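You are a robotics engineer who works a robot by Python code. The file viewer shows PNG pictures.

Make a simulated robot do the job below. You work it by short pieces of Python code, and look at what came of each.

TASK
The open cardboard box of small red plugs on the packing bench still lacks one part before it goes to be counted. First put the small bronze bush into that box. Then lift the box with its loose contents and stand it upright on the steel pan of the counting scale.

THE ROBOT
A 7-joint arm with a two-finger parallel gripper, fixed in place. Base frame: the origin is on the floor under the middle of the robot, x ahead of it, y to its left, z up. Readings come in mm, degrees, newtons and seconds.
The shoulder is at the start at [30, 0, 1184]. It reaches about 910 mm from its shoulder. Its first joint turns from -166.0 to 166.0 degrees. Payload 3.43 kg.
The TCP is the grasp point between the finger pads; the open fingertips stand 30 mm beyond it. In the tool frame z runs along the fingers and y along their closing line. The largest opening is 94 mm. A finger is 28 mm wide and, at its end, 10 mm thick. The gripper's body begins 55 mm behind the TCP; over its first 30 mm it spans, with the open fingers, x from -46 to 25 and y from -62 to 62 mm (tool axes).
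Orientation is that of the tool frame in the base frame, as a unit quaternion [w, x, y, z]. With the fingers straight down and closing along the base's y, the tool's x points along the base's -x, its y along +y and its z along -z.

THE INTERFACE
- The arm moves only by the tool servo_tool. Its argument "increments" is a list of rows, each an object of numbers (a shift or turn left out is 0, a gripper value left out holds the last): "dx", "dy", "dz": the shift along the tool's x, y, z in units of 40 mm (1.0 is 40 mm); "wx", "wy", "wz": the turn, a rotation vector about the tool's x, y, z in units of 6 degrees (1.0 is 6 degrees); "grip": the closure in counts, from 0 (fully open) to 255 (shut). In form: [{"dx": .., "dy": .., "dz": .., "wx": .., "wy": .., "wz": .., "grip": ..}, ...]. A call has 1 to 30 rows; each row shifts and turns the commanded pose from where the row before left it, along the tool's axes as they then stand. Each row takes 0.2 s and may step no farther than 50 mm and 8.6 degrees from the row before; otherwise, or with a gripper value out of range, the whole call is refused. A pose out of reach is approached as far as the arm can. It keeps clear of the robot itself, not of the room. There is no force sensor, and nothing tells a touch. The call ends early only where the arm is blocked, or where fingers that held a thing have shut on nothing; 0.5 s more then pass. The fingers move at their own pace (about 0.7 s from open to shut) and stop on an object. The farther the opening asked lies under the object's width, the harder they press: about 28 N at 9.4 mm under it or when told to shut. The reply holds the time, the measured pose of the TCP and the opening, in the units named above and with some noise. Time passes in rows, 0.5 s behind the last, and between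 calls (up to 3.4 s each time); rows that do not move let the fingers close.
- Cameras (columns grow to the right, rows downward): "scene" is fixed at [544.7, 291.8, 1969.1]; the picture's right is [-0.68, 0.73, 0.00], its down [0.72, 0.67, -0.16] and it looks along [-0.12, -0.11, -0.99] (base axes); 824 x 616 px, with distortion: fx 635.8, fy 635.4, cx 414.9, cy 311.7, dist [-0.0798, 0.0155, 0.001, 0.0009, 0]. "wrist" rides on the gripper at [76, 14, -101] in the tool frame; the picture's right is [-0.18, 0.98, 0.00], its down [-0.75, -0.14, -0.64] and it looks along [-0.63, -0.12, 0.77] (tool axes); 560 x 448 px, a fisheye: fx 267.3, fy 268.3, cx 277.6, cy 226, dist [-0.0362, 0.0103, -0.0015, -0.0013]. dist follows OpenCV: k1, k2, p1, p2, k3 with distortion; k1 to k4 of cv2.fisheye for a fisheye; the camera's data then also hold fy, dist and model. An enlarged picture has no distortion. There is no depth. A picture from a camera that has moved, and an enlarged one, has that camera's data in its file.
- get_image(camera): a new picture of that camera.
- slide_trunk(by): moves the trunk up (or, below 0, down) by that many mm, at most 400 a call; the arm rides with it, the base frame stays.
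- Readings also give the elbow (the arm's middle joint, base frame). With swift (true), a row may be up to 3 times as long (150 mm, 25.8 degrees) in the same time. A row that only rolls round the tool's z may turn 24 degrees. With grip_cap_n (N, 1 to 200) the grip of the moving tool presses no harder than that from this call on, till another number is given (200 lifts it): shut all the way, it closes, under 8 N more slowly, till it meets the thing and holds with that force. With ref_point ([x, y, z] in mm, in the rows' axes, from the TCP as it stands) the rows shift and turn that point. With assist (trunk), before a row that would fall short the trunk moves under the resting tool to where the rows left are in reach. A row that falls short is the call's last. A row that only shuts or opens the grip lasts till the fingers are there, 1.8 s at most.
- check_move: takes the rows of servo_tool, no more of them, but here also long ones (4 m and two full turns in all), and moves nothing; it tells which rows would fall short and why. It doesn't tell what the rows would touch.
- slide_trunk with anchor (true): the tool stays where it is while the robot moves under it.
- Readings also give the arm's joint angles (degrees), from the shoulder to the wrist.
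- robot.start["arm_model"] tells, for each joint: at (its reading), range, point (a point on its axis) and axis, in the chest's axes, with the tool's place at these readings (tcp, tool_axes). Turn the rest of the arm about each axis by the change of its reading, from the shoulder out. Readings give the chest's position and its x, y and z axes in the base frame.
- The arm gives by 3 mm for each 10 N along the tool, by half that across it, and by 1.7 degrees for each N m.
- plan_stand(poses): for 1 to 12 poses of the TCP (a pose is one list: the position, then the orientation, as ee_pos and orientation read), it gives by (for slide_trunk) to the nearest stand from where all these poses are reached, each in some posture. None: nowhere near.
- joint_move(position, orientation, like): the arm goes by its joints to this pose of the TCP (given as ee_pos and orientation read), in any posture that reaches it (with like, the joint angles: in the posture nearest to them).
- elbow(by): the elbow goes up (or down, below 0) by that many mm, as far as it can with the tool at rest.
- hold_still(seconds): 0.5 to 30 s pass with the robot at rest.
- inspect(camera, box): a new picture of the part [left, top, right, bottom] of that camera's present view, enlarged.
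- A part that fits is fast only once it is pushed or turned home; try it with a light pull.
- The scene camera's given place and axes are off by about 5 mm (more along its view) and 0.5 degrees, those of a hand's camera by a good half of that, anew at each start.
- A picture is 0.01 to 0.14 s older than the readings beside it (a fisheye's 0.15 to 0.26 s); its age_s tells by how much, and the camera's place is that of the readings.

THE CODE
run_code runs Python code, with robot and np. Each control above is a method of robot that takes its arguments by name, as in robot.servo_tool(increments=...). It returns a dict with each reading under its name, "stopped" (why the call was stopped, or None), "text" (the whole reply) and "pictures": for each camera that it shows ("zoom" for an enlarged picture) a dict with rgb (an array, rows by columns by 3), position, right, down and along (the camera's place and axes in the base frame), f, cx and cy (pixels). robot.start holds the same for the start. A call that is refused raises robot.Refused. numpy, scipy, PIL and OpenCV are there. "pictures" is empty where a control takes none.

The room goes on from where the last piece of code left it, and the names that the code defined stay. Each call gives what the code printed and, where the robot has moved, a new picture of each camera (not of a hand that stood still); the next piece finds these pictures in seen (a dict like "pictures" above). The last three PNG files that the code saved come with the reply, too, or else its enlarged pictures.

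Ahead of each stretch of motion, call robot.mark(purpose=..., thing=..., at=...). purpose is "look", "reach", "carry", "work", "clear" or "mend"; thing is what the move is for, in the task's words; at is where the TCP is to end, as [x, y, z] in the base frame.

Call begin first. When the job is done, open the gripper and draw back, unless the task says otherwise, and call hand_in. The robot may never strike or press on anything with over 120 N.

Request:
begin()

```text
The code runs in /workdir/runs/start0.
clock: 0.0
ee_pos: [292.2, 364.9, 1229.2]
orientation: [-0.001, 0.0, 1.0, 0.0]
opening: 93.8
joint angles: [-49.3, 14.0, 6.0, 98.6, -1.6, 67.5, 55.7]
elbow: [110.0, 96.3, 1529.7]
trunk travel left (down, up): [-194.0, 396.0]
chest position: [0.2, 0.2, 1184.7]
chest axes: [[1.0, 0.0002, -0.0001], [-0.0002, 1.0, -0.0001], [0.0001, 0.0001, 1.0]]
at 0 s; pictures: scene, wrist
```

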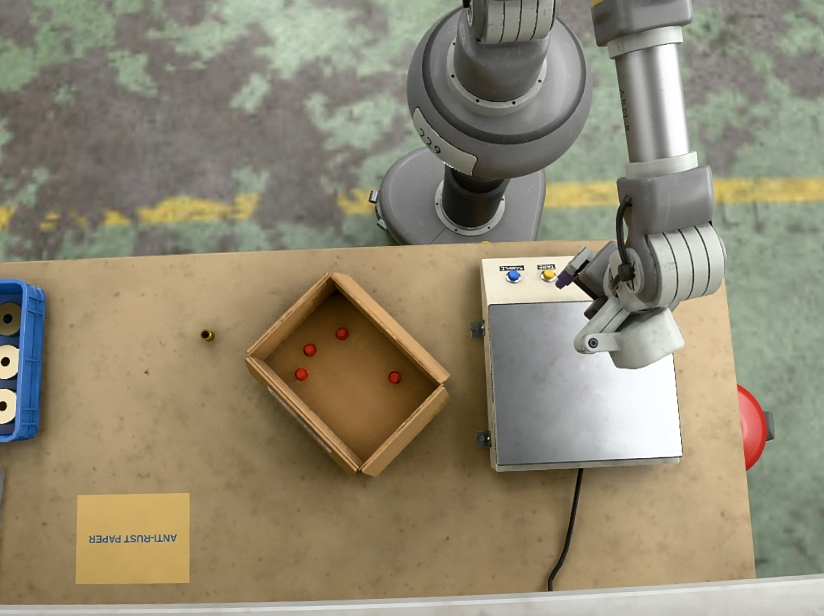

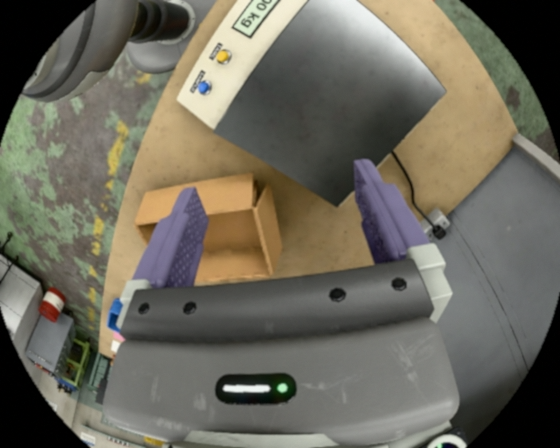

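```python
import json
s=robot.start
for k,v in s.items():
    if k!='pictures': print(k,v)
for c,p in s['pictures'].items():
    print(c,{k:v for k,v in p.items() if k!='rgb'})
z1=robot.inspect(camera='scene',box=[230,255,470,495])
z2=robot.inspect(camera='scene',box=[170,300,250,370])
z3=robot.inspect(camera='scene',box=[450,230,720,500])
for z in (z1,z2,z3):
    print({k:(v if k!='rgb' else v.shape) for k,v in z['pictures']['zoom'].items()})
```

```text
stopped None
text clock: 0.0
ee_pos: [292.2, 364.9, 1229.2]
orientation: [-0.001, 0.0, 1.0, 0.0]
opening: 93.8
joint angles: [-49.3, 14.0, 6.0, 98.6, -1.6, 67.5, 55.7]
elbow: [110.0, 96.3, 1529.7]
trunk travel left (down, up): [-194.0, 396.0]
chest position: [0.2, 0.2, 1184.7]
chest axes: [[1.0, 0.0002, -0.0001], [-0.0002, 1.0, -0.0001], [0.0001, 0.0001, 1.0]]
clock 0.0
ee_pos [292.2, 364.9, 1229.2]
orientation [-0.001, 0.0, 1.0, 0.0]
opening 93.8
joint angles [-49.3, 14.0, 6.0, 98.6, -1.6, 67.5, 55.7]
elbow [110.0, 96.3, 1529.7]
trunk travel left (down, up) [-194.0, 396.0]
chest position [0.2, 0.2, 1184.7]
chest axes [[1.0, 0.0002, -0.0001], [-0.0002, 1.0, -0.0001], [0.0001, 0.0001, 1.0]]
arm_model {'at': [-49.31, 13.97, 5.95, 98.56, -1.56, 67.54, 55.67], 'range': [[-164.0, 164.0], [-84.0, 118.0], [-147.0, 147.0], [2.0, 147.0], [-164.0, 164.0], [-115.0, 115.0], [-172.0, 172.0]], 'point': [[29.9, -0.1, -165.4], [29.8, -0.2, 0.2], [47.0, 19.8, 106.2], [107.8, 96.4, 344.5], [172.7, 189.8, 338.1], [291.8, 364.2, 250.9], [291.8, 364.2, 180.9]], 'axis': [[0.0001, 0.0001, -1.0], [-0.7583, 0.6519, 0.0], [0.1573, 0.183, 0.9704], [-0.8198, 0.5721, 0.025], [0.5211, 0.7633, -0.3818], [-0.826, 0.5637, -0.0002], [0.0003, 0.0, -1.0]], 'slides': [False, False, False, False, False, False, False], 'tcp': [291.8, 364.2, 45.9], 'tool_axes':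 [[-1.0, -0.0002, -0.0003], [-0.0002, 1.0, 0.0], [0.0003, 0.0, -1.0]]}
scene {'position': array([ 544.7,  291.8, 1969.1]), 'right': array([-0.6824,  0.731 ,  0.    ]), 'down': array([ 0.7214,  0.6735, -0.1609]), 'along': array([-0.1176, -0.1098, -0.987 ]), 'f': 635.8, 'cx': 414.9, 'cy': 311.7, 'fy': 635.4, 'dist': array([-0.0798,  0.0155,  0.001 ,  0.0009,  0.    ]), 'model': 'radial', 'age_s': 0.045}
wrist {'position': array([ 215.4,  378.5, 1329.3]), 'right': array([ 0.1839,  0.983 , -0.    ]), 'down': array([ 0.7543, -0.1411,  0.6411]), 'along': array([ 0.6302, -0.1178, -0.7675]), 'f': 267.3, 'cx': 277.6, 'cy': 226.0, 'fy': 268.3, 'dist': array([-0.0362,  0.0103, -0.0015, -0.0013]), 'model': 'fisheye', 'age_s': 0.204}
{'position': array([ 544.7,  291.8, 1969.1]), 'right': array([-0.6824,  0.731 ,  0.    ]), 'down': array([ 0.7214,  0.6735, -0.1609]), 'along': array([-0.1176, -0.1098, -0.987 ]), 'f': 1604.6, 'cx': 578.5, 'cy': 144.3, 'age_s': 0.045, 'rgb': (613, 824, 3)}
{'position': array([ 544.7,  291.8, 1969.1]), 'right': array([-0.6824,  0.731 ,  0.    ]), 'down': array([ 0.7214,  0.6735, -0.1609]), 'along': array([-0.1176, -0.1098, -0.987 ]), 'f': 5497.5, 'cx': 2202.1, 'cy': 103.2, 'age_s': 0.045, 'rgb': (613, 824, 3)}
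{'position': array([ 544.7,  291.8, 1969.1]), 'right': array([-0.6824,  0.731 ,  0.    ]), 'down': array([ 0.7214,  0.6735, -0.1609]), 'along': array([-0.1176, -0.1098, -0.987 ]), 'f': 1411.8, 'cx': 26.3, 'cy': 185.3, 'age_s': 0.045, 'rgb': (613, 824, 3)}
at 0 s; pictures: 002_zoom.png, 003_zoom.png, 004_zoom.png
```

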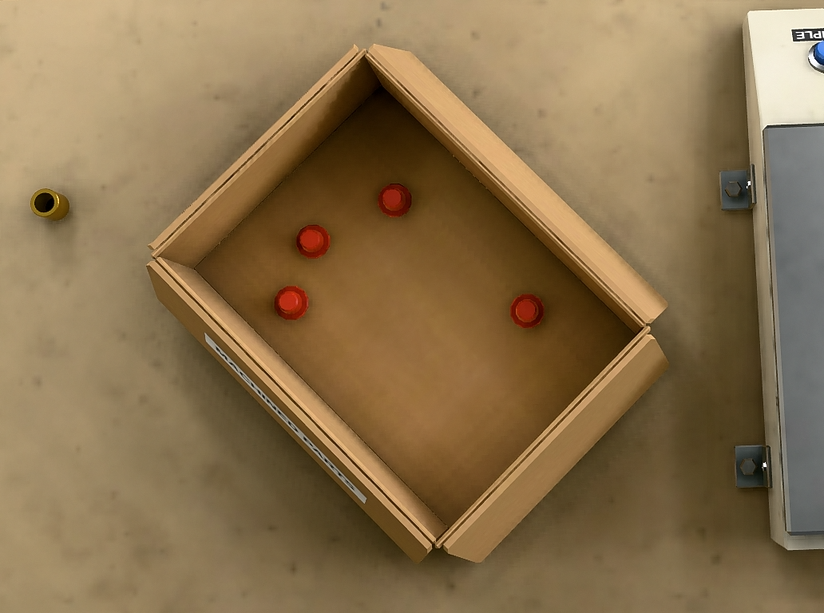

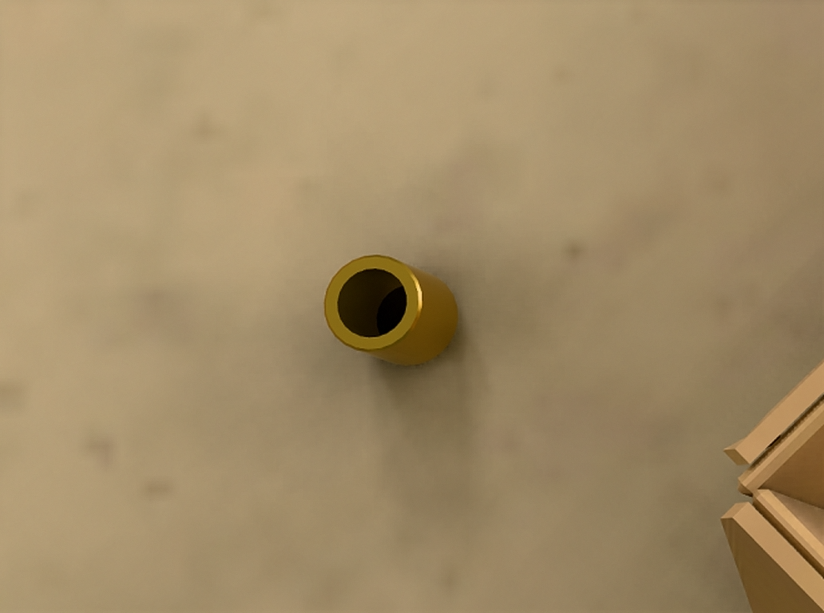

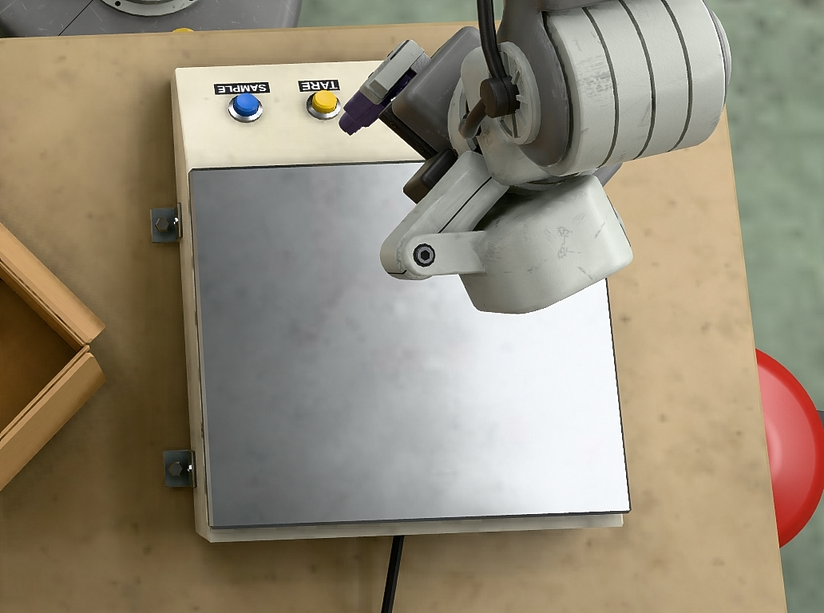

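```python
ZS=[z['pictures']['zoom'] for z in (z1,z2,z3)]
w1=robot.inspect(camera='wrist',box=[125,160,300,300])['pictures']['zoom']
w2=robot.inspect(camera='wrist',box=[160,20,400,220])['pictures']['zoom']
w3=robot.inspect(camera='wrist',box=[300,20,520,220])['pictures']['zoom']
for z in (w1,w2,w3):
    print({k:(v if k!='rgb' else v.shape) for k,v in z.items()})
```

```text
{'position': array([ 215.4,  378.5, 1329.3]), 'right': array([ 0.1839,  0.983 , -0.    ]), 'down': array([ 0.7543, -0.1411,  0.6411]), 'along': array([ 0.6302, -0.1178, -0.7675]), 'f': 736.2, 'cx': 496.0, 'cy': 266.2, 'age_s': 0.204, 'rgb': (560, 560, 3)}
{'position': array([ 215.4,  378.5, 1329.3]), 'right': array([ 0.1839,  0.983 , -0.    ]), 'down': array([ 0.7543, -0.1411,  0.6411]), 'along': array([ 0.6302, -0.1178, -0.7675]), 'f': 429.7, 'cx': 272.8, 'cy': 525.3, 'age_s': 0.204, 'rgb': (560, 560, 3)}
{'position': array([ 215.4,  378.5, 1329.3]), 'right': array([ 0.1839,  0.983 , -0.    ]), 'down': array([ 0.7543, -0.1411,  0.6411]), 'along': array([ 0.6302, -0.1178, -0.7675]), 'f': 263.9, 'cx': -6.1, 'cy': 565.8, 'age_s': 0.204, 'rgb': (560, 560, 3)}
at 0 s; pictures: 005_zoom.png, 006_zoom.png, 007_zoom.png
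```

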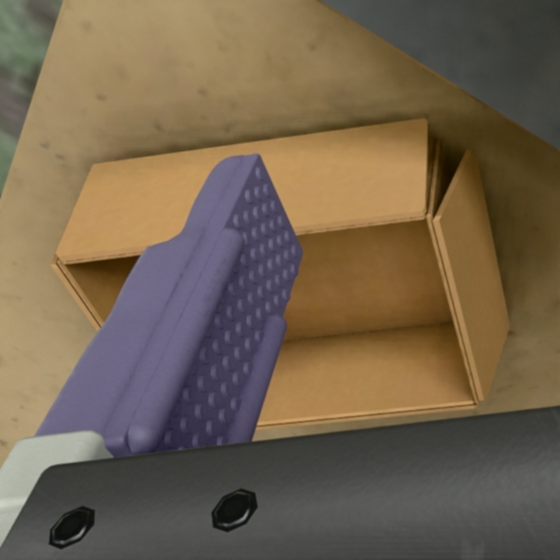

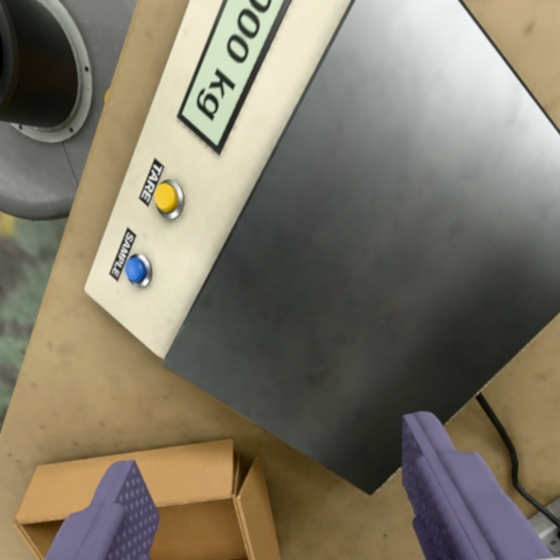

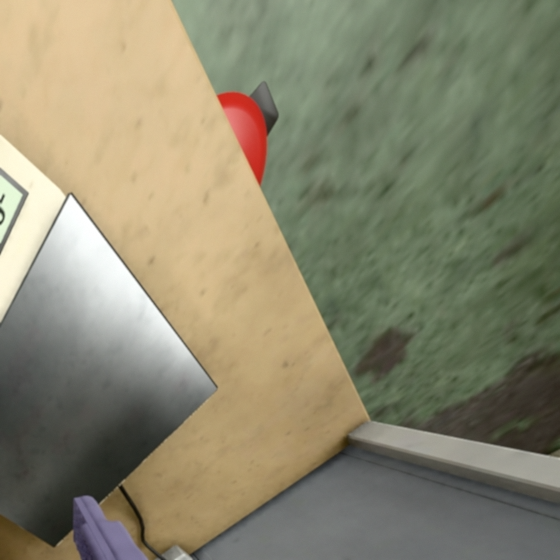

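```python
import cv2
from scipy.spatial.transform import Rotation as Rot
np.set_printoptions(precision=1,suppress=True)
def ray(p,uv):
    u,v=uv
    if 'dist' in p and p.get('dist') is not None:
        K=np.array([[p['f'],0,p['cx']],[0,p.get('fy',p['f']),p['cy']],[0,0,1]])
        pt=np.array([[[u,v]]],float)
        if p['model']=='fisheye': n=cv2.fisheye.undistortPoints(pt,K,np.array(p['dist'],float))
        else: n=cv2.undistortPoints(pt,K,np.array(p['dist'],float))
        x,y=n[0,0]
    else:
        x=(u-p['cx'])/p['f'];y=(v-p['cy'])/p['f']
    d=np.array(p['right'])*x+np.array(p['down'])*y+np.array(p['along'])
    return np.array(p['position'],float),d/np.linalg.norm(d)
def tri(*obs):
    A=np.zeros((3,3));b=np.zeros(3);rs=[]
    for p,uv in obs:
        o,d=ray(p,uv);M=np.eye(3)-np.outer(d,d);A+=M;b+=M@o;rs.append((M,o))
    X=np.linalg.solve(A,b)
    return X,[round(float(np.linalg.norm(M@(X-o))),1) for M,o in rs]
def onz(p,uv,z):
    o,d=ray(p,uv);return o+d*(z-o[2])/d[2]
def proj(p,X):
    q=np.array(X,float)-np.array(p['position']);c=np.array([q@p['right'],q@p['down'],q@p['along']])
    if p.get('dist') is not None:
        K=np.array([[p['f'],0,p['cx']],[0,p.get('fy',p['f']),p['cy']],[0,0,1]])
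        if p['model']=='fisheye': r,_=cv2.fisheye.projectPoints(c.reshape(1,1,3),np.zeros(3),np.zeros(3),K,np.array(p['dist'],float))
        else: r,_=cv2.projectPoints(c.reshape(1,1,3),np.zeros(3),np.zeros(3),K,np.array(p['dist'],float))
        return r.ravel()
    return np.array([p['cx']+p['f']*c[0]/c[2],p['cy']+p['f']*c[1]/c[2]])
A,B,C=ZS
print('rim top corner',tri((A,(366,52)),(w1,(56,262))))
print('rim right corner',tri((A,(648,329)),(w1,(431,218))))
print('rim bottom corner',tri((A,(438,546)),(w1,(477,404))))
print('flap tr',tri((A,(667,305)),(w1,(427,119))))
print('flap tl',tri((A,(410,52)),(w1,(92,164))))
print('flap r1',tri((A,(668,362)),(w1,(470,151))))
print('flap r2',tri((A,(481,562)),(w1,(510,331))))
print('blue',tri((C,(245,104)),(w2,(135,270))))
print('yellow',tri((C,(324,101)),(w2,(166,198))))
print('pan tl',tri((C,(190,170)),(w2,(164,360))))
print('pan bl',tri((C,(211,527)),(w2,(370,494))))
print('pan br',tri((C,(631,512)),(w3,(217,387))))
print('scale tl',tri((C,(175,68)),(w2,(85,290))))
S0=s['pictures']['scene'];W0=s['pictures']['wrist']
print('table corner',tri((S0,(756,578)),(w3,(368,421))))
```

```text
rim top corner (array([471.2,  33.7, 949.1]), [2.7, 2.7])
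rim right corner (array([479.2, 289.3, 951.8]), [2.0, 2.0])
rim bottom corner (array([665.6, 282.9, 950. ]), [3.9, 3.9])
flap tr (array([453.1, 287.5, 870. ]), [2.2, 2.2])
flap tl (array([445. ,  36.7, 868. ]), [1.8, 1.8])
flap r1 (array([481.2, 313.1, 874.5]), [3.1, 3.1])
flap r2 (array([662.6, 310.8, 875.9]), [3.5, 3.5])
blue (array([259.7, 253.6, 917.6]), [0.3, 0.3])
yellow (array([218.7, 296.2, 922.9]), [0.1, 0.1])
pan tl (array([329.7, 257.4, 934.9]), [0.5, 0.5])
pan bl (array([512.3, 437.5, 938. ]), [3.8, 3.8])
pan br (array([303. , 649.3, 935.4]), [5.6, 5.6])
scale tl (array([268.8, 193.8, 890.8]), [0.4, 0.4])
table corner (array([374. , 852.2, 946.6]), [9.6, 9.6])
at 0 s; pictures: none, as the robot has not moved
```

```python
for nm,uv in dict(top=(366,55),left=(160,258),right=(643,329),bot=(438,542)).items():
    print(nm,onz(A,uv,950))
for z in (820,830,840,850):
    print(z,'floor top',onz(A,(381,90),z),'floor left',onz(A,(196,268),z),'bot',onz(A,(446,524),z),'bush bottom',onz(B,(412,318),z),'top+30',onz(B,(372,302),z+30))
for nm,uv in dict(fl1=(160,302),fl2=(421,562)).items(): print(nm,onz(A,uv,870))
for uv in [(394,199),(312,240),(291,302),(527,311)]: print('plug',onz(A,uv,845))
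c1=robot.inspect(camera='scene',box=[232,320,332,400])['pictures']['zoom']
c2=robot.inspect(camera='scene',box=[290,258,390,333])['pictures']['zoom']
c3=robot.inspect(camera='scene',box=[315,415,415,490])['pictures']['zoom']
```

```text
top [474.5  37.5 950. ]
left [658.5  33.8 950. ]
right [481.9 288.9 950. ]
bot [664.7 285.  950. ]
820 floor top [476.8  31.2 820. ] floor left [660.5  24.9 820. ] bot [667.4 279.7 820. ] bush bottom [698.3 -80.1 820. ] top+30 [697.6 -78.8 850. ]
830 floor top [477.4  33.5 830. ] floor left [659.5  27.2 830. ] bot [666.3 279.8 830. ] bush bottom [697.  -76.9 830. ] top+30 [696.2 -75.5 860. ]
840 floor top [478.   35.8 840. ] floor left [658.4  29.5 840. ] bot [665.3 279.9 840. ] bush bottom [695.6 -73.7 840. ] top+30 [694.9 -72.2 870. ]
850 floor top [478.5  38.  850. ] floor left [657.4  31.9 850. ] bot [664.2 280.  850. ] bush bottom [694.3 -70.4 850. ] top+30 [693.5 -68.9 880. ]
fl1 [688.6  35.  870. ]
fl2 [691.2 285.1 870. ]
plug [528.2  98.2 845. ]
plug [588.4  76.3 845. ]
plug [629.4  96.1 845. ]
plug [521.5 220.9 845. ]
at 0 s; pictures: 008_zoom.png, 009_zoom.png, 010_zoom.png
```

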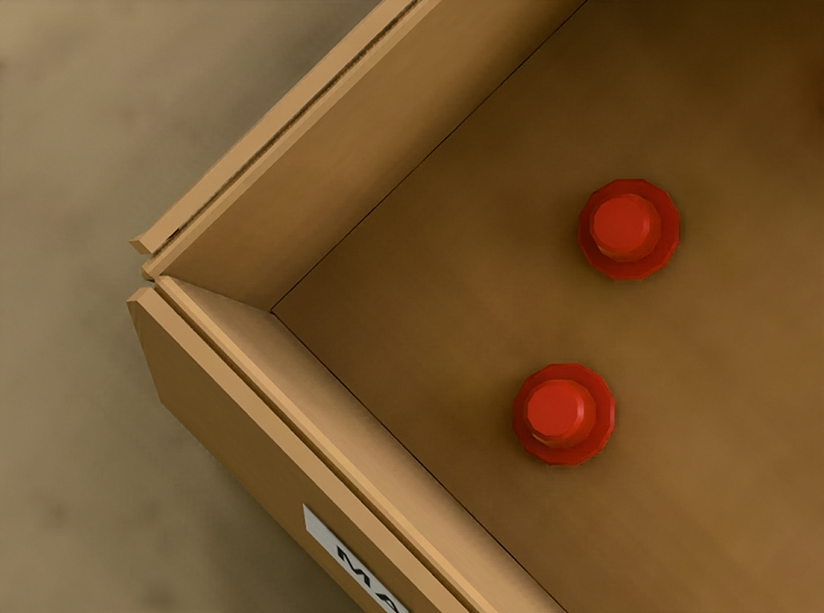

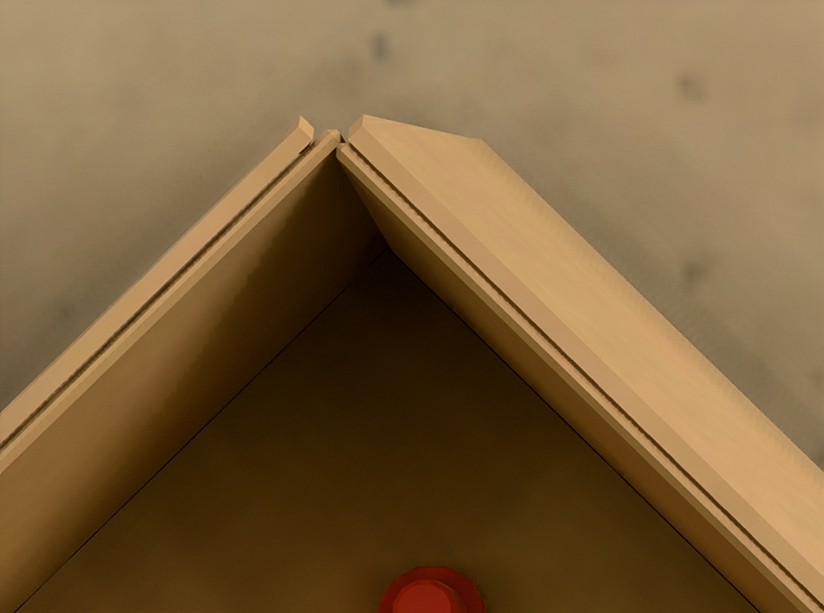

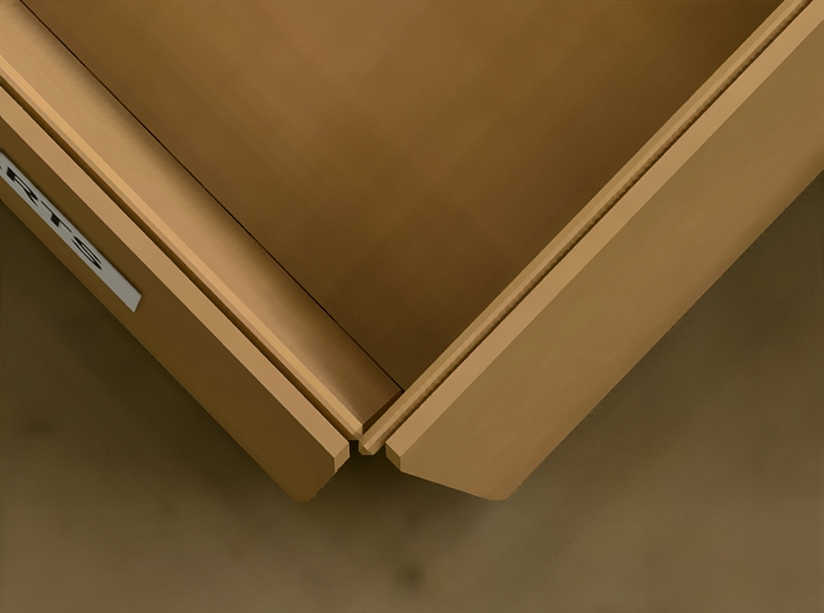

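```python
from scipy.interpolate import PchipInterpolator
from PIL import Image
last=robot.start
def Rof(r):
    w,x,y,z=r['orientation'];return Rot.from_quat([x,y,z,w])
R0=Rot.from_matrix(np.diag([-1.,1,-1]))
def Ryaw(d): return Rot.from_euler('z',d,degrees=True)*R0
def plan(pts,Rend,grip=None,vmax=42,wmax=7,ramp=2,blend=40,turn=(0,1),nmin=2):
    p0=np.array(last['ee_pos'],float);Ra=Rof(last)
    P=[p0]+[np.array(p,float) for p in pts]
    path=[P[0]]
    for i in range(1,len(P)-1):
        a,b,c=P[i-1],P[i],P[i+1]
        ra=min(blend,np.linalg.norm(a-b)*.5);rc=min(blend,np.linalg.norm(c-b)*.5)
        s_=b+(a-b)/np.linalg.norm(a-b)*ra;e_=b+(c-b)/np.linalg.norm(c-b)*rc
        for t in np.linspace(0,1,12): path.append((1-t)**2*s_+2*t*(1-t)*b+t*t*e_)
    path.append(P[-1]);path=np.array(path)
    L=np.r_[0,np.cumsum(np.linalg.norm(np.diff(path,axis=0),axis=1)+1e-9)]
    rv=(Rend*Ra.inv()).as_rotvec();ang=np.degrees(np.linalg.norm(rv))
    n=nmin
    while True:
        w=np.array([min(1,(i+1)/(ramp+1),(n-i)/(ramp+1)) for i in range(n)]);w/=w.sum()
        if w.max()*L[-1]<=vmax and w.max()*ang/(turn[1]-turn[0])<=wmax: break
        n+=1
    rows=[];pp=p0;Rp=Ra
    for f in np.cumsum(w):
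        p=np.array([np.interp(f*L[-1],L,path[:,k]) for k in range(3)])
        R=Rot.from_rotvec(rv*np.clip((f-turn[0])/(turn[1]-turn[0]),0,1))*Ra
        d=Rp.inv().apply(p-pp)/40;wv=np.degrees((Rp.inv()*R).as_rotvec())/6
        row=dict(zip(('dx','dy','dz','wx','wy','wz'),map(float,np.r_[d,wv])))
        if grip is not None: row['grip']=grip
        rows.append(row);pp=p;Rp=R
    return rows
def run(rows,**kw):
    global last
    last=robot.servo_tool(increments=rows,**kw)
    print(len(rows),'rows; stopped:',last['stopped']);print(last['text'])
    return last
rows=plan([(490,150,1130),(690,-66,1010),(695,-71,882)],Ryaw(0))
print(robot.check_move(increments=rows)['text'])
robot.mark(purpose='reach',thing='small bronze bush',at=[695,-71,884])
run(plan([(490,150,1130)],Ryaw(0)))
```

```text
every row is in reach
10 rows; stopped: None
clock: 2.5
ee_pos: [488.3, 147.0, 1129.6]
orientation: [-0.002, -0.001, 1.0, 0.0]
opening: 93.8
joint angles: [-20.7, 24.6, -3.7, 100.7, 2.0, 54.8, 16.2]
elbow: [204.6, 62.0, 1500.4]
joints allow a turn about the tool's z of: [200.0, -240.0]
trunk travel left (down, up): [-194.0, 396.0]
chest position: [0.2, 0.0, 1184.7]
chest axes: [[1.0, 0.0, -0.0002], [0.0, 1.0, 0.0], [0.0002, 0.0, 1.0]]
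at 2 s; pictures: scene, wrist
```

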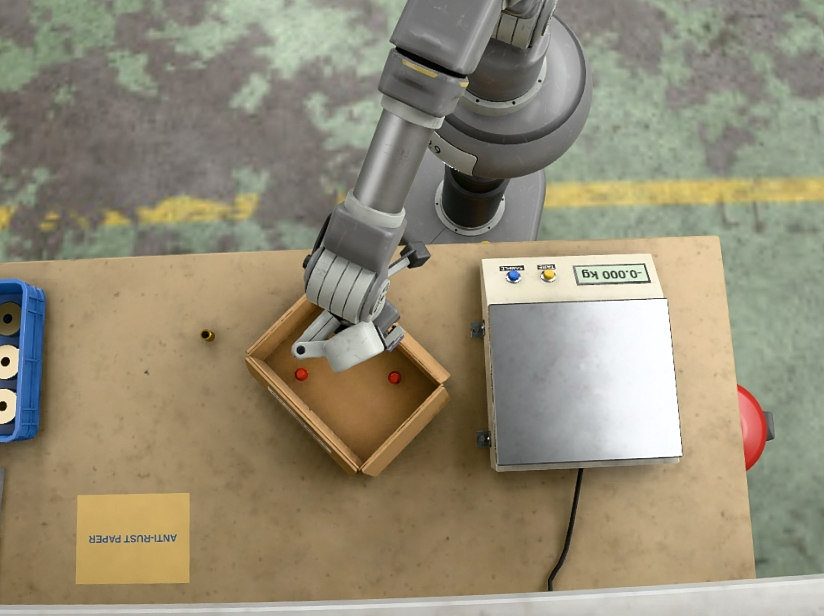

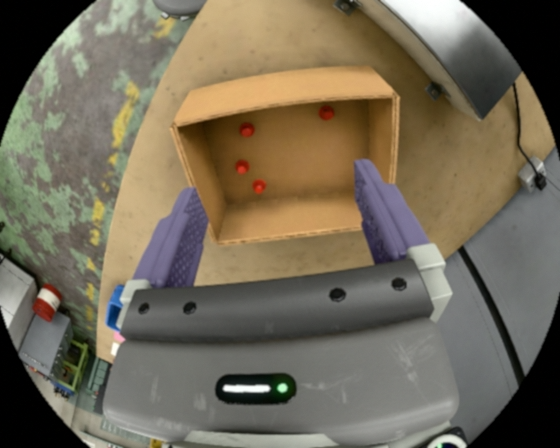

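```python
W1=seen['wrist'];S1=seen['scene'];P1=last
v1=robot.inspect(camera='wrist',box=[160,80,320,250])['pictures']['zoom']
v2=robot.inspect(camera='wrist',box=[310,0,500,140])['pictures']['zoom']
C2=robot.inspect(camera='scene',box=[450,240,720,490])['pictures']['zoom']
for z in (v1,v2,C2):
    print({k:(v if k!='rgb' else v.shape) for k,v in z.items()})
```

```text
{'position': array([ 411.3,  160.8, 1232.7]), 'right': array([0.2, 1. , 0. ]), 'down': array([ 0.8, -0.1,  0.6]), 'along': array([ 0.6, -0.1, -0.8]), 'f': 730.5, 'cx': 411.8, 'cy': 489.2, 'age_s': 0.213, 'rgb': (560, 560, 3)}
{'position': array([ 411.3,  160.8, 1232.7]), 'right': array([0.2, 1. , 0. ]), 'down': array([ 0.8, -0.1,  0.6]), 'along': array([ 0.6, -0.1, -0.8]), 'f': 277.5, 'cx': -35.4, 'cy': 595.0, 'age_s': 0.213, 'rgb': (560, 560, 3)}
{'position': array([ 544.7,  291.8, 1969.1]), 'right': array([-0.7,  0.7,  0. ]), 'down': array([ 0.7,  0.7, -0.2]), 'along': array([-0.1, -0.1, -1. ]), 'f': 1525.2, 'cx': -4.4, 'cy': 175.6, 'age_s': 0.021, 'rgb': (613, 824, 3)}
at 2 s; pictures: 014_zoom.png, 015_zoom.png, 016_zoom.png
```

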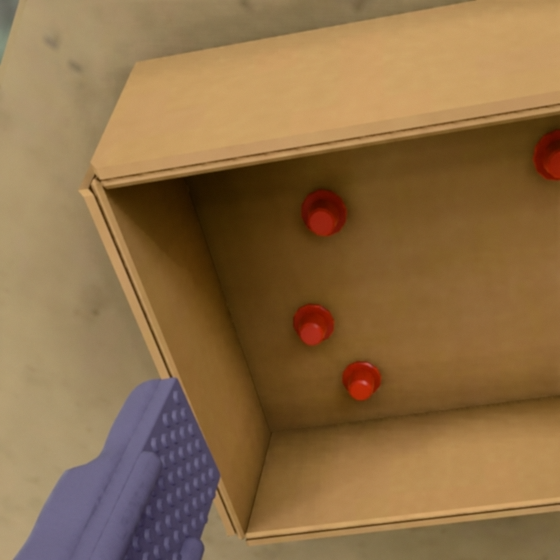

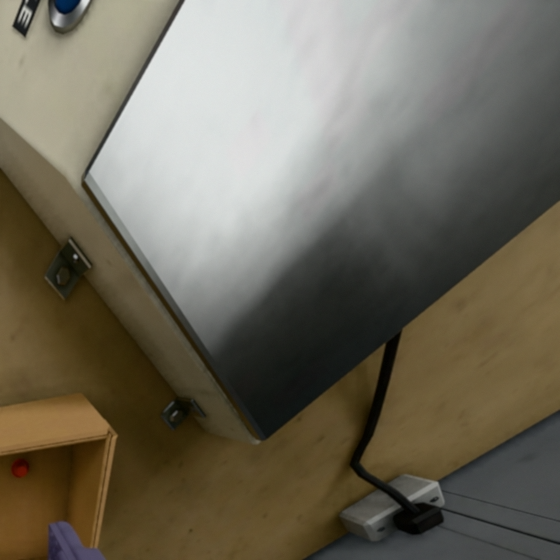

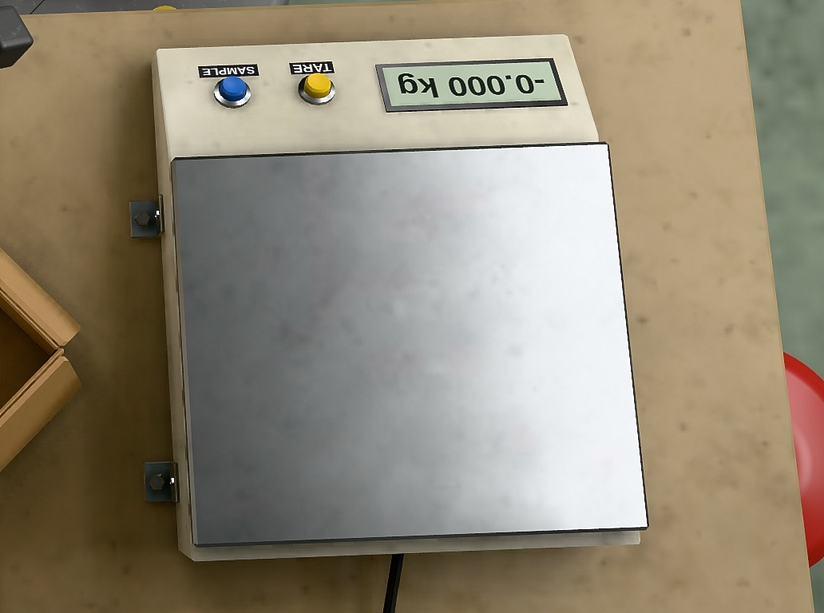

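```python
v3=robot.inspect(camera='wrist',box=[300,50,420,170])['pictures']['zoom']
OBS={
'rim_nr':[(c2,(341,146)),(w1,(58,262)),(v1,(101,185))],
'rim_fr':[(c1,(160,276)),(v1,(246,535))],
'floor_fr':[(c1,(272,313)),(v1,(271,431))],
'flap_nr':[(c2,(484,140)),(w1,(92,164)),(v1,(135,62))],
'plug2':[(c1,(621,226)),(v1,(312,333))],
'plug3':[(c1,(553,410)),(v1,(361,390))],
'plug1':[(A,(393,197)),(v1,(322,222))],
'pan_tl':[(C2,(175,160)),(w2,(166,360)),(v2,(88,175))],
'pan_bl':[(C2,(198,545)),(w2,(370,494)),(v2,(265,437))],
'bolt1':[(C2,(142,218)),(v2,(63,276))],
'bolt2':[(C2,(157,481)),(v2,(175,412))],
'rim_nl':[(A,(646,329)),(w1,(431,219)),(v2,(111,434))],
'flap_nl':[(A,(667,305)),(w1,(427,119)),(v2,(82,393))],
'pan_br':[(C2,(648,527)),(w3,(217,387))],
'pan_tr':[(C2,(608,143)),(w3,(71,193))],
}
for k,o in OBS.items():
    print(k,tri(*o), ('wrist only',tri(*o[1:])) if len(o)>2 else '')
```

```text
rim_nr (array([473.2,  33.3, 949.3]), [3.5, 3.2, 3.7]) ('wrist only', (array([477.4,  24.9, 939.4]), [1.5, 1.5]))
rim_fr (array([658.6,  28.8, 949.4]), [3.1, 3.1]) 
floor_fr (array([657.6,  29.1, 855. ]), [3.7, 3.7]) 
flap_nr (array([446.3,  34.8, 867.9]), [3.6, 1.9, 4.3]) ('wrist only', (array([450. ,  26.8, 856.5]), [0.3, 0.3]))
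plug2 (array([588. ,  76.9, 871.5]), [3.8, 3.8]) 
plug3 (array([628.7,  94.7, 870.3]), [3.8, 3.8]) 
plug1 (array([528.1,  98.9, 878. ]), [3.6, 3.6]) 
pan_tl (array([331.4, 257. , 926. ]), [4.5, 1.3, 3.6]) ('wrist only', (array([333.6, 255.6, 923.3]), [0.5, 0.5]))
pan_bl (array([514.6, 437.7, 932.2]), [6.9, 3.6, 3.7]) ('wrist only', (array([516.7, 434.6, 931.5]), [0.1, 0.1]))
bolt1 (array([360.8, 267.2, 829.6]), [3.5, 3.5]) 
bolt2 (array([497.7, 403.9, 835.6]), [3.9, 3.9]) 
rim_nl (array([482.6, 286.5, 945.2]), [4.4, 1.4, 3.5]) ('wrist only', (array([485. , 284.7, 942.7]), [0.8, 0.8]))
flap_nl (array([455.9, 285.1, 861.8]), [5.3, 1.5, 4.0]) ('wrist only', (array([458.6, 282.9, 858. ]), [0.1, 0.1]))
pan_br (array([302.7, 648. , 936.9]), [5.3, 5.3]) 
pan_tr (array([132.7, 460.6, 970.8]), [3.1, 3.1])
at 2 s; pictures: 017_zoom.png
```

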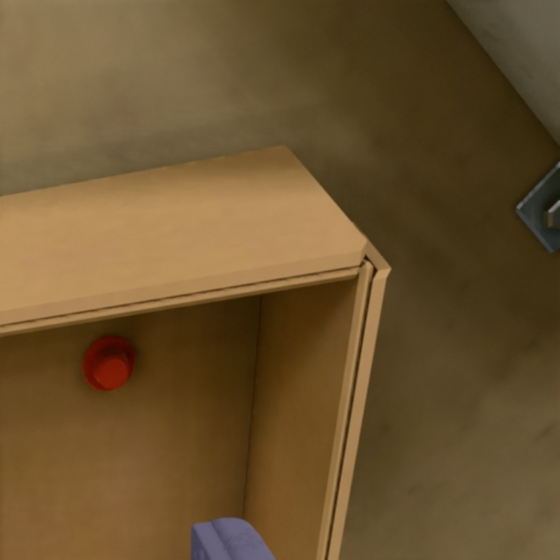

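```python
robot.mark(purpose='reach',thing='small bronze bush',at=[698,-82,872])
run(plan([(697,-82,975)],Ryaw(0),grip=110))
```

```text
11 rows; stopped: None
clock: 5.2
ee_pos: [698.6, -80.9, 977.0]
orientation: [0.001, 0.0, 1.0, 0.001]
opening: 54.1
joint angles: [5.5, 67.7, -3.8, 46.8, 4.0, 65.4, -8.6]
elbow: [378.5, -36.4, 1289.5]
joints allow a turn about the tool's z of: [200.0, -180.0]
trunk travel left (down, up): [-194.0, 396.0]
chest position: [0.4, -0.1, 1184.7]
chest axes: [[1.0, 0.0, -0.0003], [0.0, 1.0, 0.0], [0.0003, 0.0, 1.0]]
at 5 s; pictures: scene, wrist
```

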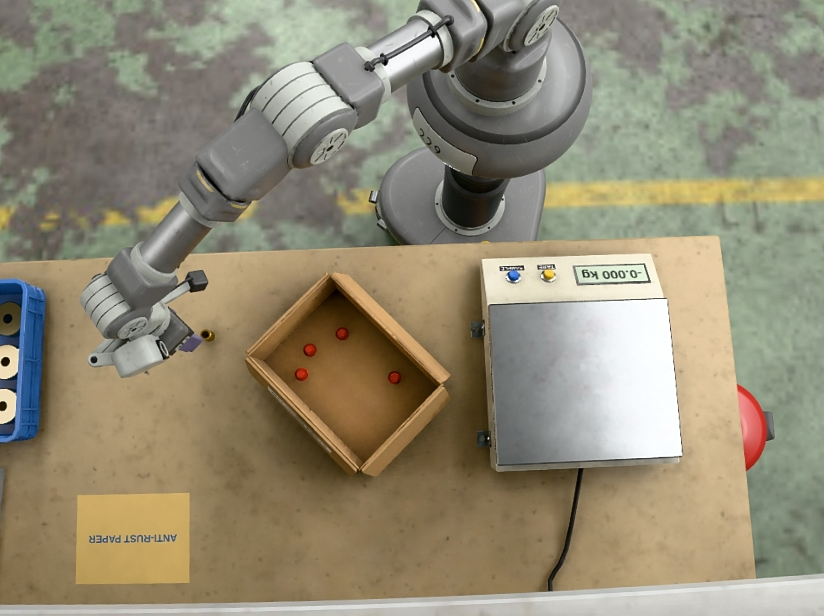

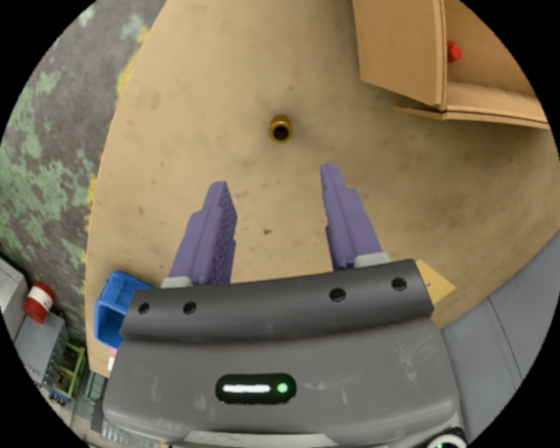

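```python
W2=seen['wrist'];S2=seen['scene'];P2=last
u1=robot.inspect(camera='wrist',box=[205,100,355,250])['pictures']['zoom']
u2=robot.inspect(camera='wrist',box=[350,30,480,135])['pictures']['zoom']
D=robot.inspect(camera='scene',box=[130,300,240,385])['pictures']['zoom']
for z in (u1,u2,D):
    print({k:(v if k!='rgb' else v.shape) for k,v in z.items()})
```

```text
{'position': array([ 621.2,  -67.5, 1077.9]), 'right': array([0.2, 1. , 0. ]), 'down': array([ 0.8, -0.1,  0.6]), 'along': array([ 0.6, -0.1, -0.8]), 'f': 884.9, 'cx': 270.3, 'cy': 473.6, 'age_s': 0.217, 'rgb': (560, 560, 3)}
{'position': array([ 621.2,  -67.5, 1077.9]), 'right': array([0.2, 1. , 0. ]), 'down': array([ 0.8, -0.1,  0.6]), 'along': array([ 0.6, -0.1, -0.8]), 'f': 516.7, 'cx': -150.8, 'cy': 716.8, 'age_s': 0.217, 'rgb': (560, 560, 3)}
{'position': array([ 544.7,  291.8, 1969.1]), 'right': array([-0.7,  0.7,  0. ]), 'down': array([ 0.7,  0.7, -0.2]), 'along': array([-0.1, -0.1, -1. ]), 'f': 4506.9, 'cx': 2064.3, 'cy': 85.3, 'age_s': 0.024, 'rgb': (613, 824, 3)}
at 5 s; pictures: 020_zoom.png, 021_zoom.png, 022_zoom.png
```

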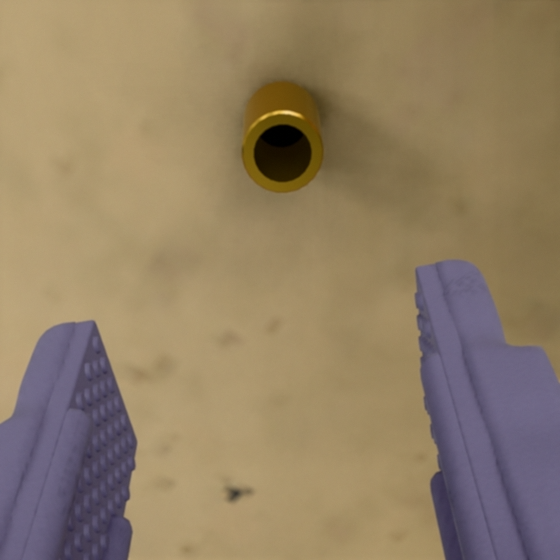

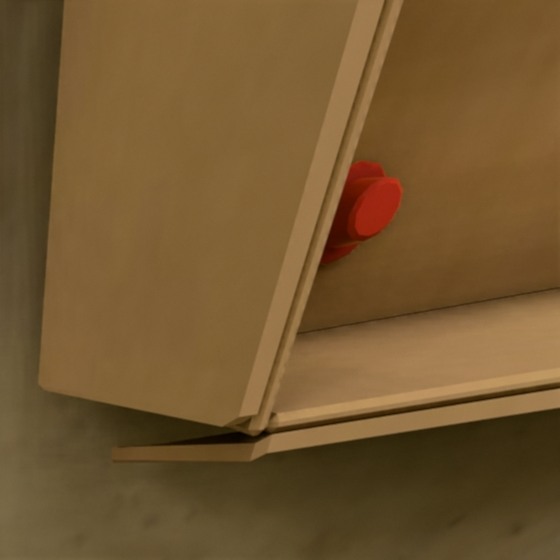

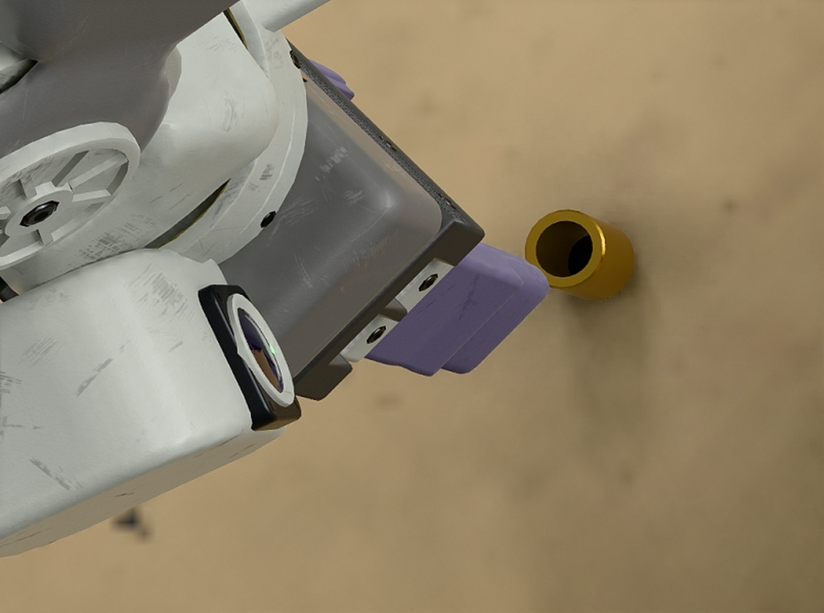

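```python
from scipy.optimize import least_squares
OBS['rim_fr'].append((u2,(272,416)))
OBS['plug3'].append((u2,(378,206)))
OBS['bush_top']=[(B,(372,302)),(u1,(283,153))]
OBS['bush_bot']=[(B,(411,318)),(u1,(281,116))]
OBS['spot']=[(D,(129,520)),(u1,(234,493))]
OBS['rim_nl'].append((v3,(362,268)))
OBS['flap_nl'].append((v3,(285,146)))
OBS['plug4']=[(A,(526,311)),(v3,(112,372))]
OBS['flap_fr']=[(c1,(161,402)),(u2,(112,461))]
OBS['rim_fl']=[(c3,(363,433)),(w1,(474,401))]
def isS(p): return p['position'][2]>1900
def adj(p,x):
    d=x[0:6] if isS(p) else x[6:12]
    M=np.c_[p['right'],p['down'],p['along']]
    M2=M@Rot.from_rotvec(np.radians(d[3:])).as_matrix()
    q={k:v for k,v in p.items() if k!='rgb'}
    q['position']=np.array(p['position'])+M@d[:3];q['right'],q['down'],q['along']=M2.T
    return q
def toolpt(r,t): return np.array(r['ee_pos'])+Rof(r).apply(t)
KN=[(u1,(94,321),toolpt(P2,[12,-27.5,30]),8),(u1,(136,440),toolpt(P2,[-12,-27.5,30]),8),(u1,(417,268),toolpt(P2,[12,27.5,30]),8),(D,(512,332),toolpt(P2,[0,34,30]),10)]
def ba():
    names=list(OBS)
    x0=np.r_[np.zeros(12),np.concatenate([tri(*OBS[k])[0] for k in names])]
    def res(x):
        r=[x[:12]/np.array([4,4,7,.4,.4,.4,2,2,3,.25,.25,.25])]
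        for i,k in enumerate(names):
            X=x[12+3*i:15+3*i]
            for p,uv in OBS[k]:
                sg=np.hypot(1.5,p['f']*(0.0005 if isS(p) else 0.003))
                r.append((proj(adj(p,x),X)-uv)/sg)
        for p,uv,X,sg in KN: r.append((proj(adj(p,x),X)-uv)/sg)
        g=lambda k:x[12+3*names.index(k):15+3*names.index(k)]
        for grp in (['rim_nr','rim_fr','rim_nl','rim_fl'],['pan_tl','pan_bl','pan_br','pan_tr'],['spot','bush_bot'],['plug1','plug2','plug3','plug4'],['bolt1','bolt2']):
            z=np.array([g(k)[2] for k in grp]);r.append((z-z.mean())/.5)
        r.append((g('bush_top')-g('bush_bot'))[:2]/.2);r.append((g('rim_fr')-g('floor_fr'))[:2]/.5)
        r.append([(g('floor_fr')[2]-g('spot')[2]-4)/1.5])
        return np.concatenate(r)
    o=least_squares(res,x0,loss='soft_l1')
    sd=np.sqrt(np.diag(np.linalg.inv(o.jac.T@o.jac)))
    print('cost',o.cost,len(o.fun),np.round(o.x[:12],2).tolist())
    PT={k:o.x[12+3*i:15+3*i] for i,k in enumerate(names)}
    for i,k in enumerate(names): print(k,PT[k],sd[12+3*i:15+3*i],[np.round(proj(adj(p,o.x),PT[k])-uv).tolist() for p,uv in OBS[k]])
    for p,uv,X,sg in KN: print(proj(adj(p,o.x),X)-uv)
    return o.x[:12],PT
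cal,PT=ba()
print('bush dia',81/884.9*((PT['bush_top']-u1['position'])@u1['along']),96/5497.5*((PT['bush_top']-B['position'])@B['along']))
```

```text
cost 18.7154300447732 145 [-1.69, -1.39, 4.84, 0.1, -0.01, 0.31, 0.89, -3.4, -4.56, 0.14, 0.17, -0.03]
rim_nr [470.9  31.8 943.8] [1.9 1.4 3.3] [[-2.0, -1.0], [3.0, 3.0], [2.0, -4.0]]
rim_fr [656.7  26.5 943.9] [1.8 1.2 3.2] [[2.0, -1.0], [0.0, -2.0], [0.0, 0.0]]
floor_fr [656.4  26.7 849. ] [1.9 1.2 3.9] [[-2.0, 0.0], [1.0, 1.0]]
flap_nr [443.   33.5 862.5] [2.  1.8 5.6] [[-1.0, -1.0], [-0.0, 2.0], [3.0, -3.0]]
plug2 [586.2  75.  864.4] [1.9 1.4 3.3] [[-0.0, -1.0], [1.0, 0.0]]
plug3 [627.   93.1 864.4] [1.9 1.3 3.2] [[-1.0, 1.0], [0.0, -0.0], [-0.0, -0.0]]
plug1 [526.4  95.9 864.4] [2.1 1.6 3.3] [[-1.0, 0.0], [0.0, -1.0]]
pan_tl [328.9 256.7 930.4] [2.1 1.6 3.8] [[-0.0, 2.0], [-2.0, 4.0], [0.0, -1.0]]
pan_bl [510.8 439.  930.6] [2.2 1.9 3.8] [[0.0, 0.0], [1.0, -1.0], [-1.0, -0.0]]
bolt1 [359.7 264.7 846.3] [2.3 1.8 5.5] [[0.0, 0.0], [-1.0, -0.0]]
bolt2 [493.9 399.8 846.3] [2.4 2.2 5.5] [[1.0, -0.0], [-0.0, 1.0]]
rim_nl [479.1 285.9 943.7] [2.  1.6 3.3] [[0.0, -0.0], [-4.0, -0.0], [-1.0, 1.0], [6.0, 0.0]]
flap_nl [452.3 285.4 858.2] [2.1 1.7 4.4] [[-0.0, 0.0], [-1.0, -0.0], [-1.0, -0.0], [1.0, -0.0]]
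pan_br [299.9 650.1 930.5] [2.6 2.5 3.8] [[0.0, 0.0], [-1.0, -0.0]]
pan_tr [117.2 468.  930.5] [2.4 2.3 3.9] [[0.0, 1.0], [-2.0, -0.0]]
bush_top [691.2 -75.8 871.5] [2.  1.1 4.1] [[0.0, 1.0], [-1.0, 0.0]]
bush_bot [691.2 -75.9 845.8] [2.  1.1 3.9] [[2.0, 0.0], [-1.0, 1.0]]
spot [ 815.1 -114.8  845.7] [2.3 1.3 3.9] [[1.0, 1.0], [-2.0, 0.0]]
plug4 [520.7 216.4 864.3] [2.1 1.7 3.3] [[-1.0, -1.0], [3.0, 0.0]]
flap_fr [686.2  25.9 862.5] [1.9 1.2 3.6] [[-0.0, 0.0], [0.0, -0.0]]
rim_fl [664.4 278.7 943.7] [2.  1.5 3.3] [[0.0, -0.0], [-1.0, 2.0]]
[1.6 2.2]
[-1.4 -6.6]
[1.9 1.6]
[  7.8 -15.5]
bush dia 18.597511155483595 19.321581854174234
at 5 s; pictures: none, as the robot has not moved
```

```python
robot.mark(purpose='reach',thing='small bronze bush',at=[691,-76,883])
run(plan([(692,-76,925),(691,-76,883)],Ryaw(0),vmax=25))
```

```text
6 rows; stopped: None
clock: 7.0
ee_pos: [691.4, -75.2, 881.8]
orientation: [0.002, -0.001, 1.0, 0.001]
opening: 54.1
joint angles: [5.2, 75.7, -3.4, 47.1, 4.1, 56.9, -8.3]
elbow: [391.8, -35.9, 1237.4]
joints allow a turn about the tool's z of: [200.0, -180.0]
trunk travel left (down, up): [-194.0, 396.0]
chest position: [0.4, 0.0, 1184.7]
chest axes: [[1.0, 0.0, -0.0004], [0.0, 1.0, 0.0], [0.0004, 0.0, 1.0]]
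at 7 s; pictures: scene, wrist
```

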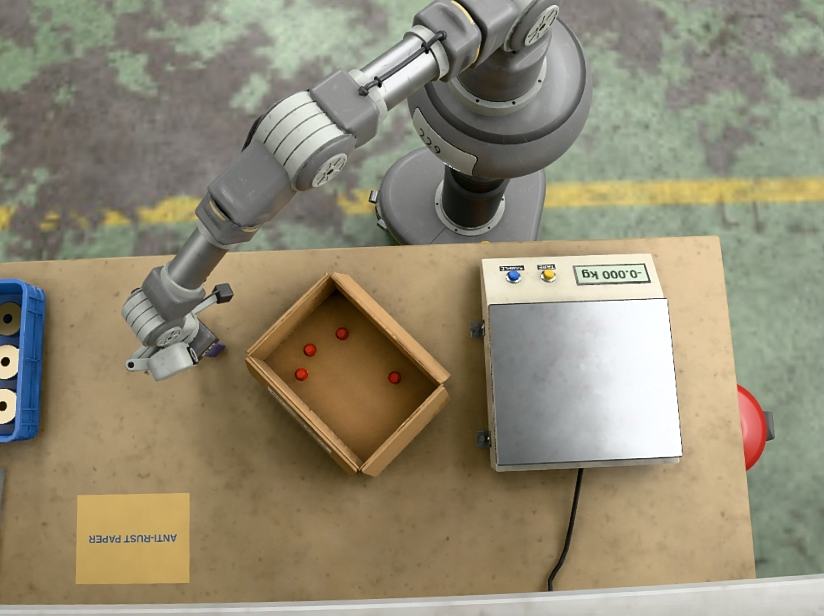

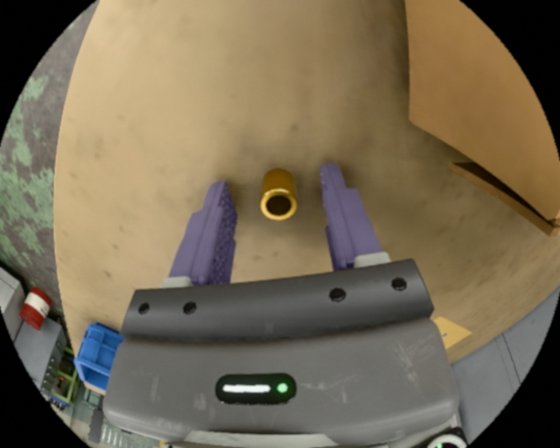

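```python
W3=seen['wrist'];P3=last
t1=robot.inspect(camera='wrist',box=[205,130,355,280])['pictures']['zoom']
print(proj(adj(t1,cal),PT['bush_top']),proj(adj(t1,cal),PT['bush_bot']))
```

```text
[259.6 313.6] [260.3 223.7]
at 7 s; pictures: 025_zoom.png
```

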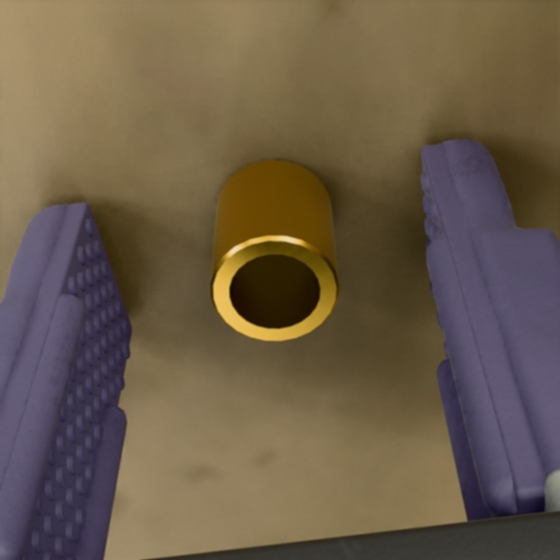

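```python
OBS['bush_top'].append((t1,(275,291)));OBS['bush_bot'].append((t1,(274,211)))
OBS['flap_fr'].append((W3,(449,168)))
OBS['flapR']=[(u2,(39,386)),(W3,(410,120))]
cal,PT=ba()
print('dia',128/t1['f']*((PT['bush_top']-adj(t1,cal)['position'])@t1['along']),81/u1['f']*((PT['bush_top']-adj(u1,cal)['position'])@u1['along']))
```

```text
cost 32.53253409067385 155 [-1.07, -0.94, 2.73, 0.03, 0.08, 0.17, -0.51, -2.38, -3.88, 0.51, 0.66, 0.22]
rim_nr [470.9  33.9 941.1] [1.8 1.4 3.1] [[-2.0, -1.0], [1.0, 5.0], [4.0, -5.0]]
rim_fr [657.6  28.8 941.3] [1.7 1.1 3.1] [[1.0, -1.0], [2.0, -1.0], [-0.0, -0.0]]
floor_fr [657.4  28.8 843.7] [1.8 1.2 3.5] [[-2.0, 1.0], [1.0, 0.0]]
flap_nr [442.7  34.9 856.3] [1.9 1.8 5.4] [[-2.0, -0.0], [-2.0, 1.0], [4.0, -4.0]]
plug2 [586.4  77.9 862.8] [1.9 1.4 3.2] [[-0.0, -1.0], [2.0, 1.0]]
plug3 [626.9  96.2 862.9] [1.8 1.3 3.1] [[1.0, -1.0], [1.0, 0.0], [-0.0, 0.0]]
plug1 [526.2  98.5 862.9] [2.  1.6 3.2] [[-1.0, -0.0], [1.0, -1.0]]
pan_tl [328.  258.9 930.4] [2.1 1.7 3.8] [[-0.0, 1.0], [-4.0, 5.0], [1.0, -1.0]]
pan_bl [510.2 442.5 930.6] [2.2 1.9 3.8] [[0.0, 0.0], [1.0, -0.0], [-1.0, -0.0]]
bolt1 [358.7 267.6 846.6] [2.3 1.9 5.5] [[0.0, -0.0], [-0.0, 0.0]]
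bolt2 [493.1 403.4 846.6] [2.4 2.2 5.5] [[1.0, -0.0], [-0.0, 2.0]]
rim_nl [479.  288.9 941.1] [1.9 1.6 3.1] [[-0.0, 0.0], [-4.0, 0.0], [-2.0, 1.0], [6.0, -1.0]]
flap_nl [451.6 288.8 856. ] [2.1 1.7 4.3] [[0.0, 1.0], [-2.0, -0.0], [-1.0, -0.0], [1.0, -0.0]]
pan_br [298.4 653.8 930.6] [2.6 2.6 3.8] [[0.0, 0.0], [-1.0, -1.0]]
pan_tr [115.7 470.7 930.5] [2.4 2.4 3.8] [[0.0, 1.0], [-1.0, -1.0]]
bush_top [692.7 -74.4 864.8] [1.9 1.  3.4] [[1.0, 2.0], [2.0, -4.0], [-4.0, 2.0]]
bush_bot [692.7 -74.4 840.1] [1.9 1.  3.4] [[2.0, 1.0], [2.0, 0.0], [-4.0, 1.0]]
spot [ 817.4 -113.4  840.1] [2.2 1.2 3.4] [[-1.0, 0.0], [0.0, -3.0]]
plug4 [520.4 219.4 862.8] [2.1 1.8 3.2] [[-1.0, -1.0], [3.0, 0.0]]
flap_fr [686.9  28.7 859.7] [1.9 1.2 3.5] [[0.0, -0.0], [1.0, -1.0], [-4.0, 2.0]]
rim_fl [664.7 282.1 941.1] [2.  1.4 3.1] [[0.0, -0.0], [-0.0, 3.0]]
flapR [656.   -0.7 859. ] [ 3.2  4.3 12.9] [[2.0, -2.0], [-4.0, 3.0]]
[0.8 1.8]
[-2.3 -6. ]
[2.3 0.1]
[  0.3 -26.8]
dia 20.069530614007935 19.49582443819196
at 7 s; pictures: none, as the robot has not moved
```

```python
robot.mark(purpose='reach',thing='small bronze bush',at=[692.5,-74.3,878])
rows=plan([(692.5,-74.3,878)],Ryaw(0),nmin=1)+[{'grip':255}]
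run(rows,grip_cap_n=20)
```

```text
2 rows; stopped: None
clock: 8.8
ee_pos: [693.2, -74.2, 879.1]
orientation: [0.0, 0.001, 1.0, 0.0]
opening: 18.2
joint angles: [5.1, 76.5, -3.5, 45.8, 4.1, 57.7, -7.8]
elbow: [392.8, -37.0, 1232.3]
joints allow a turn about the tool's z of: [190.0, -180.0]
trunk travel left (down, up): [-194.0, 396.0]
chest position: [0.1, 0.1, 1184.7]
chest axes: [[1.0, 0.0001, 0.0], [-0.0001, 1.0, -0.0001], [0.0, 0.0001, 1.0]]
at 9 s; pictures: scene, wrist
```

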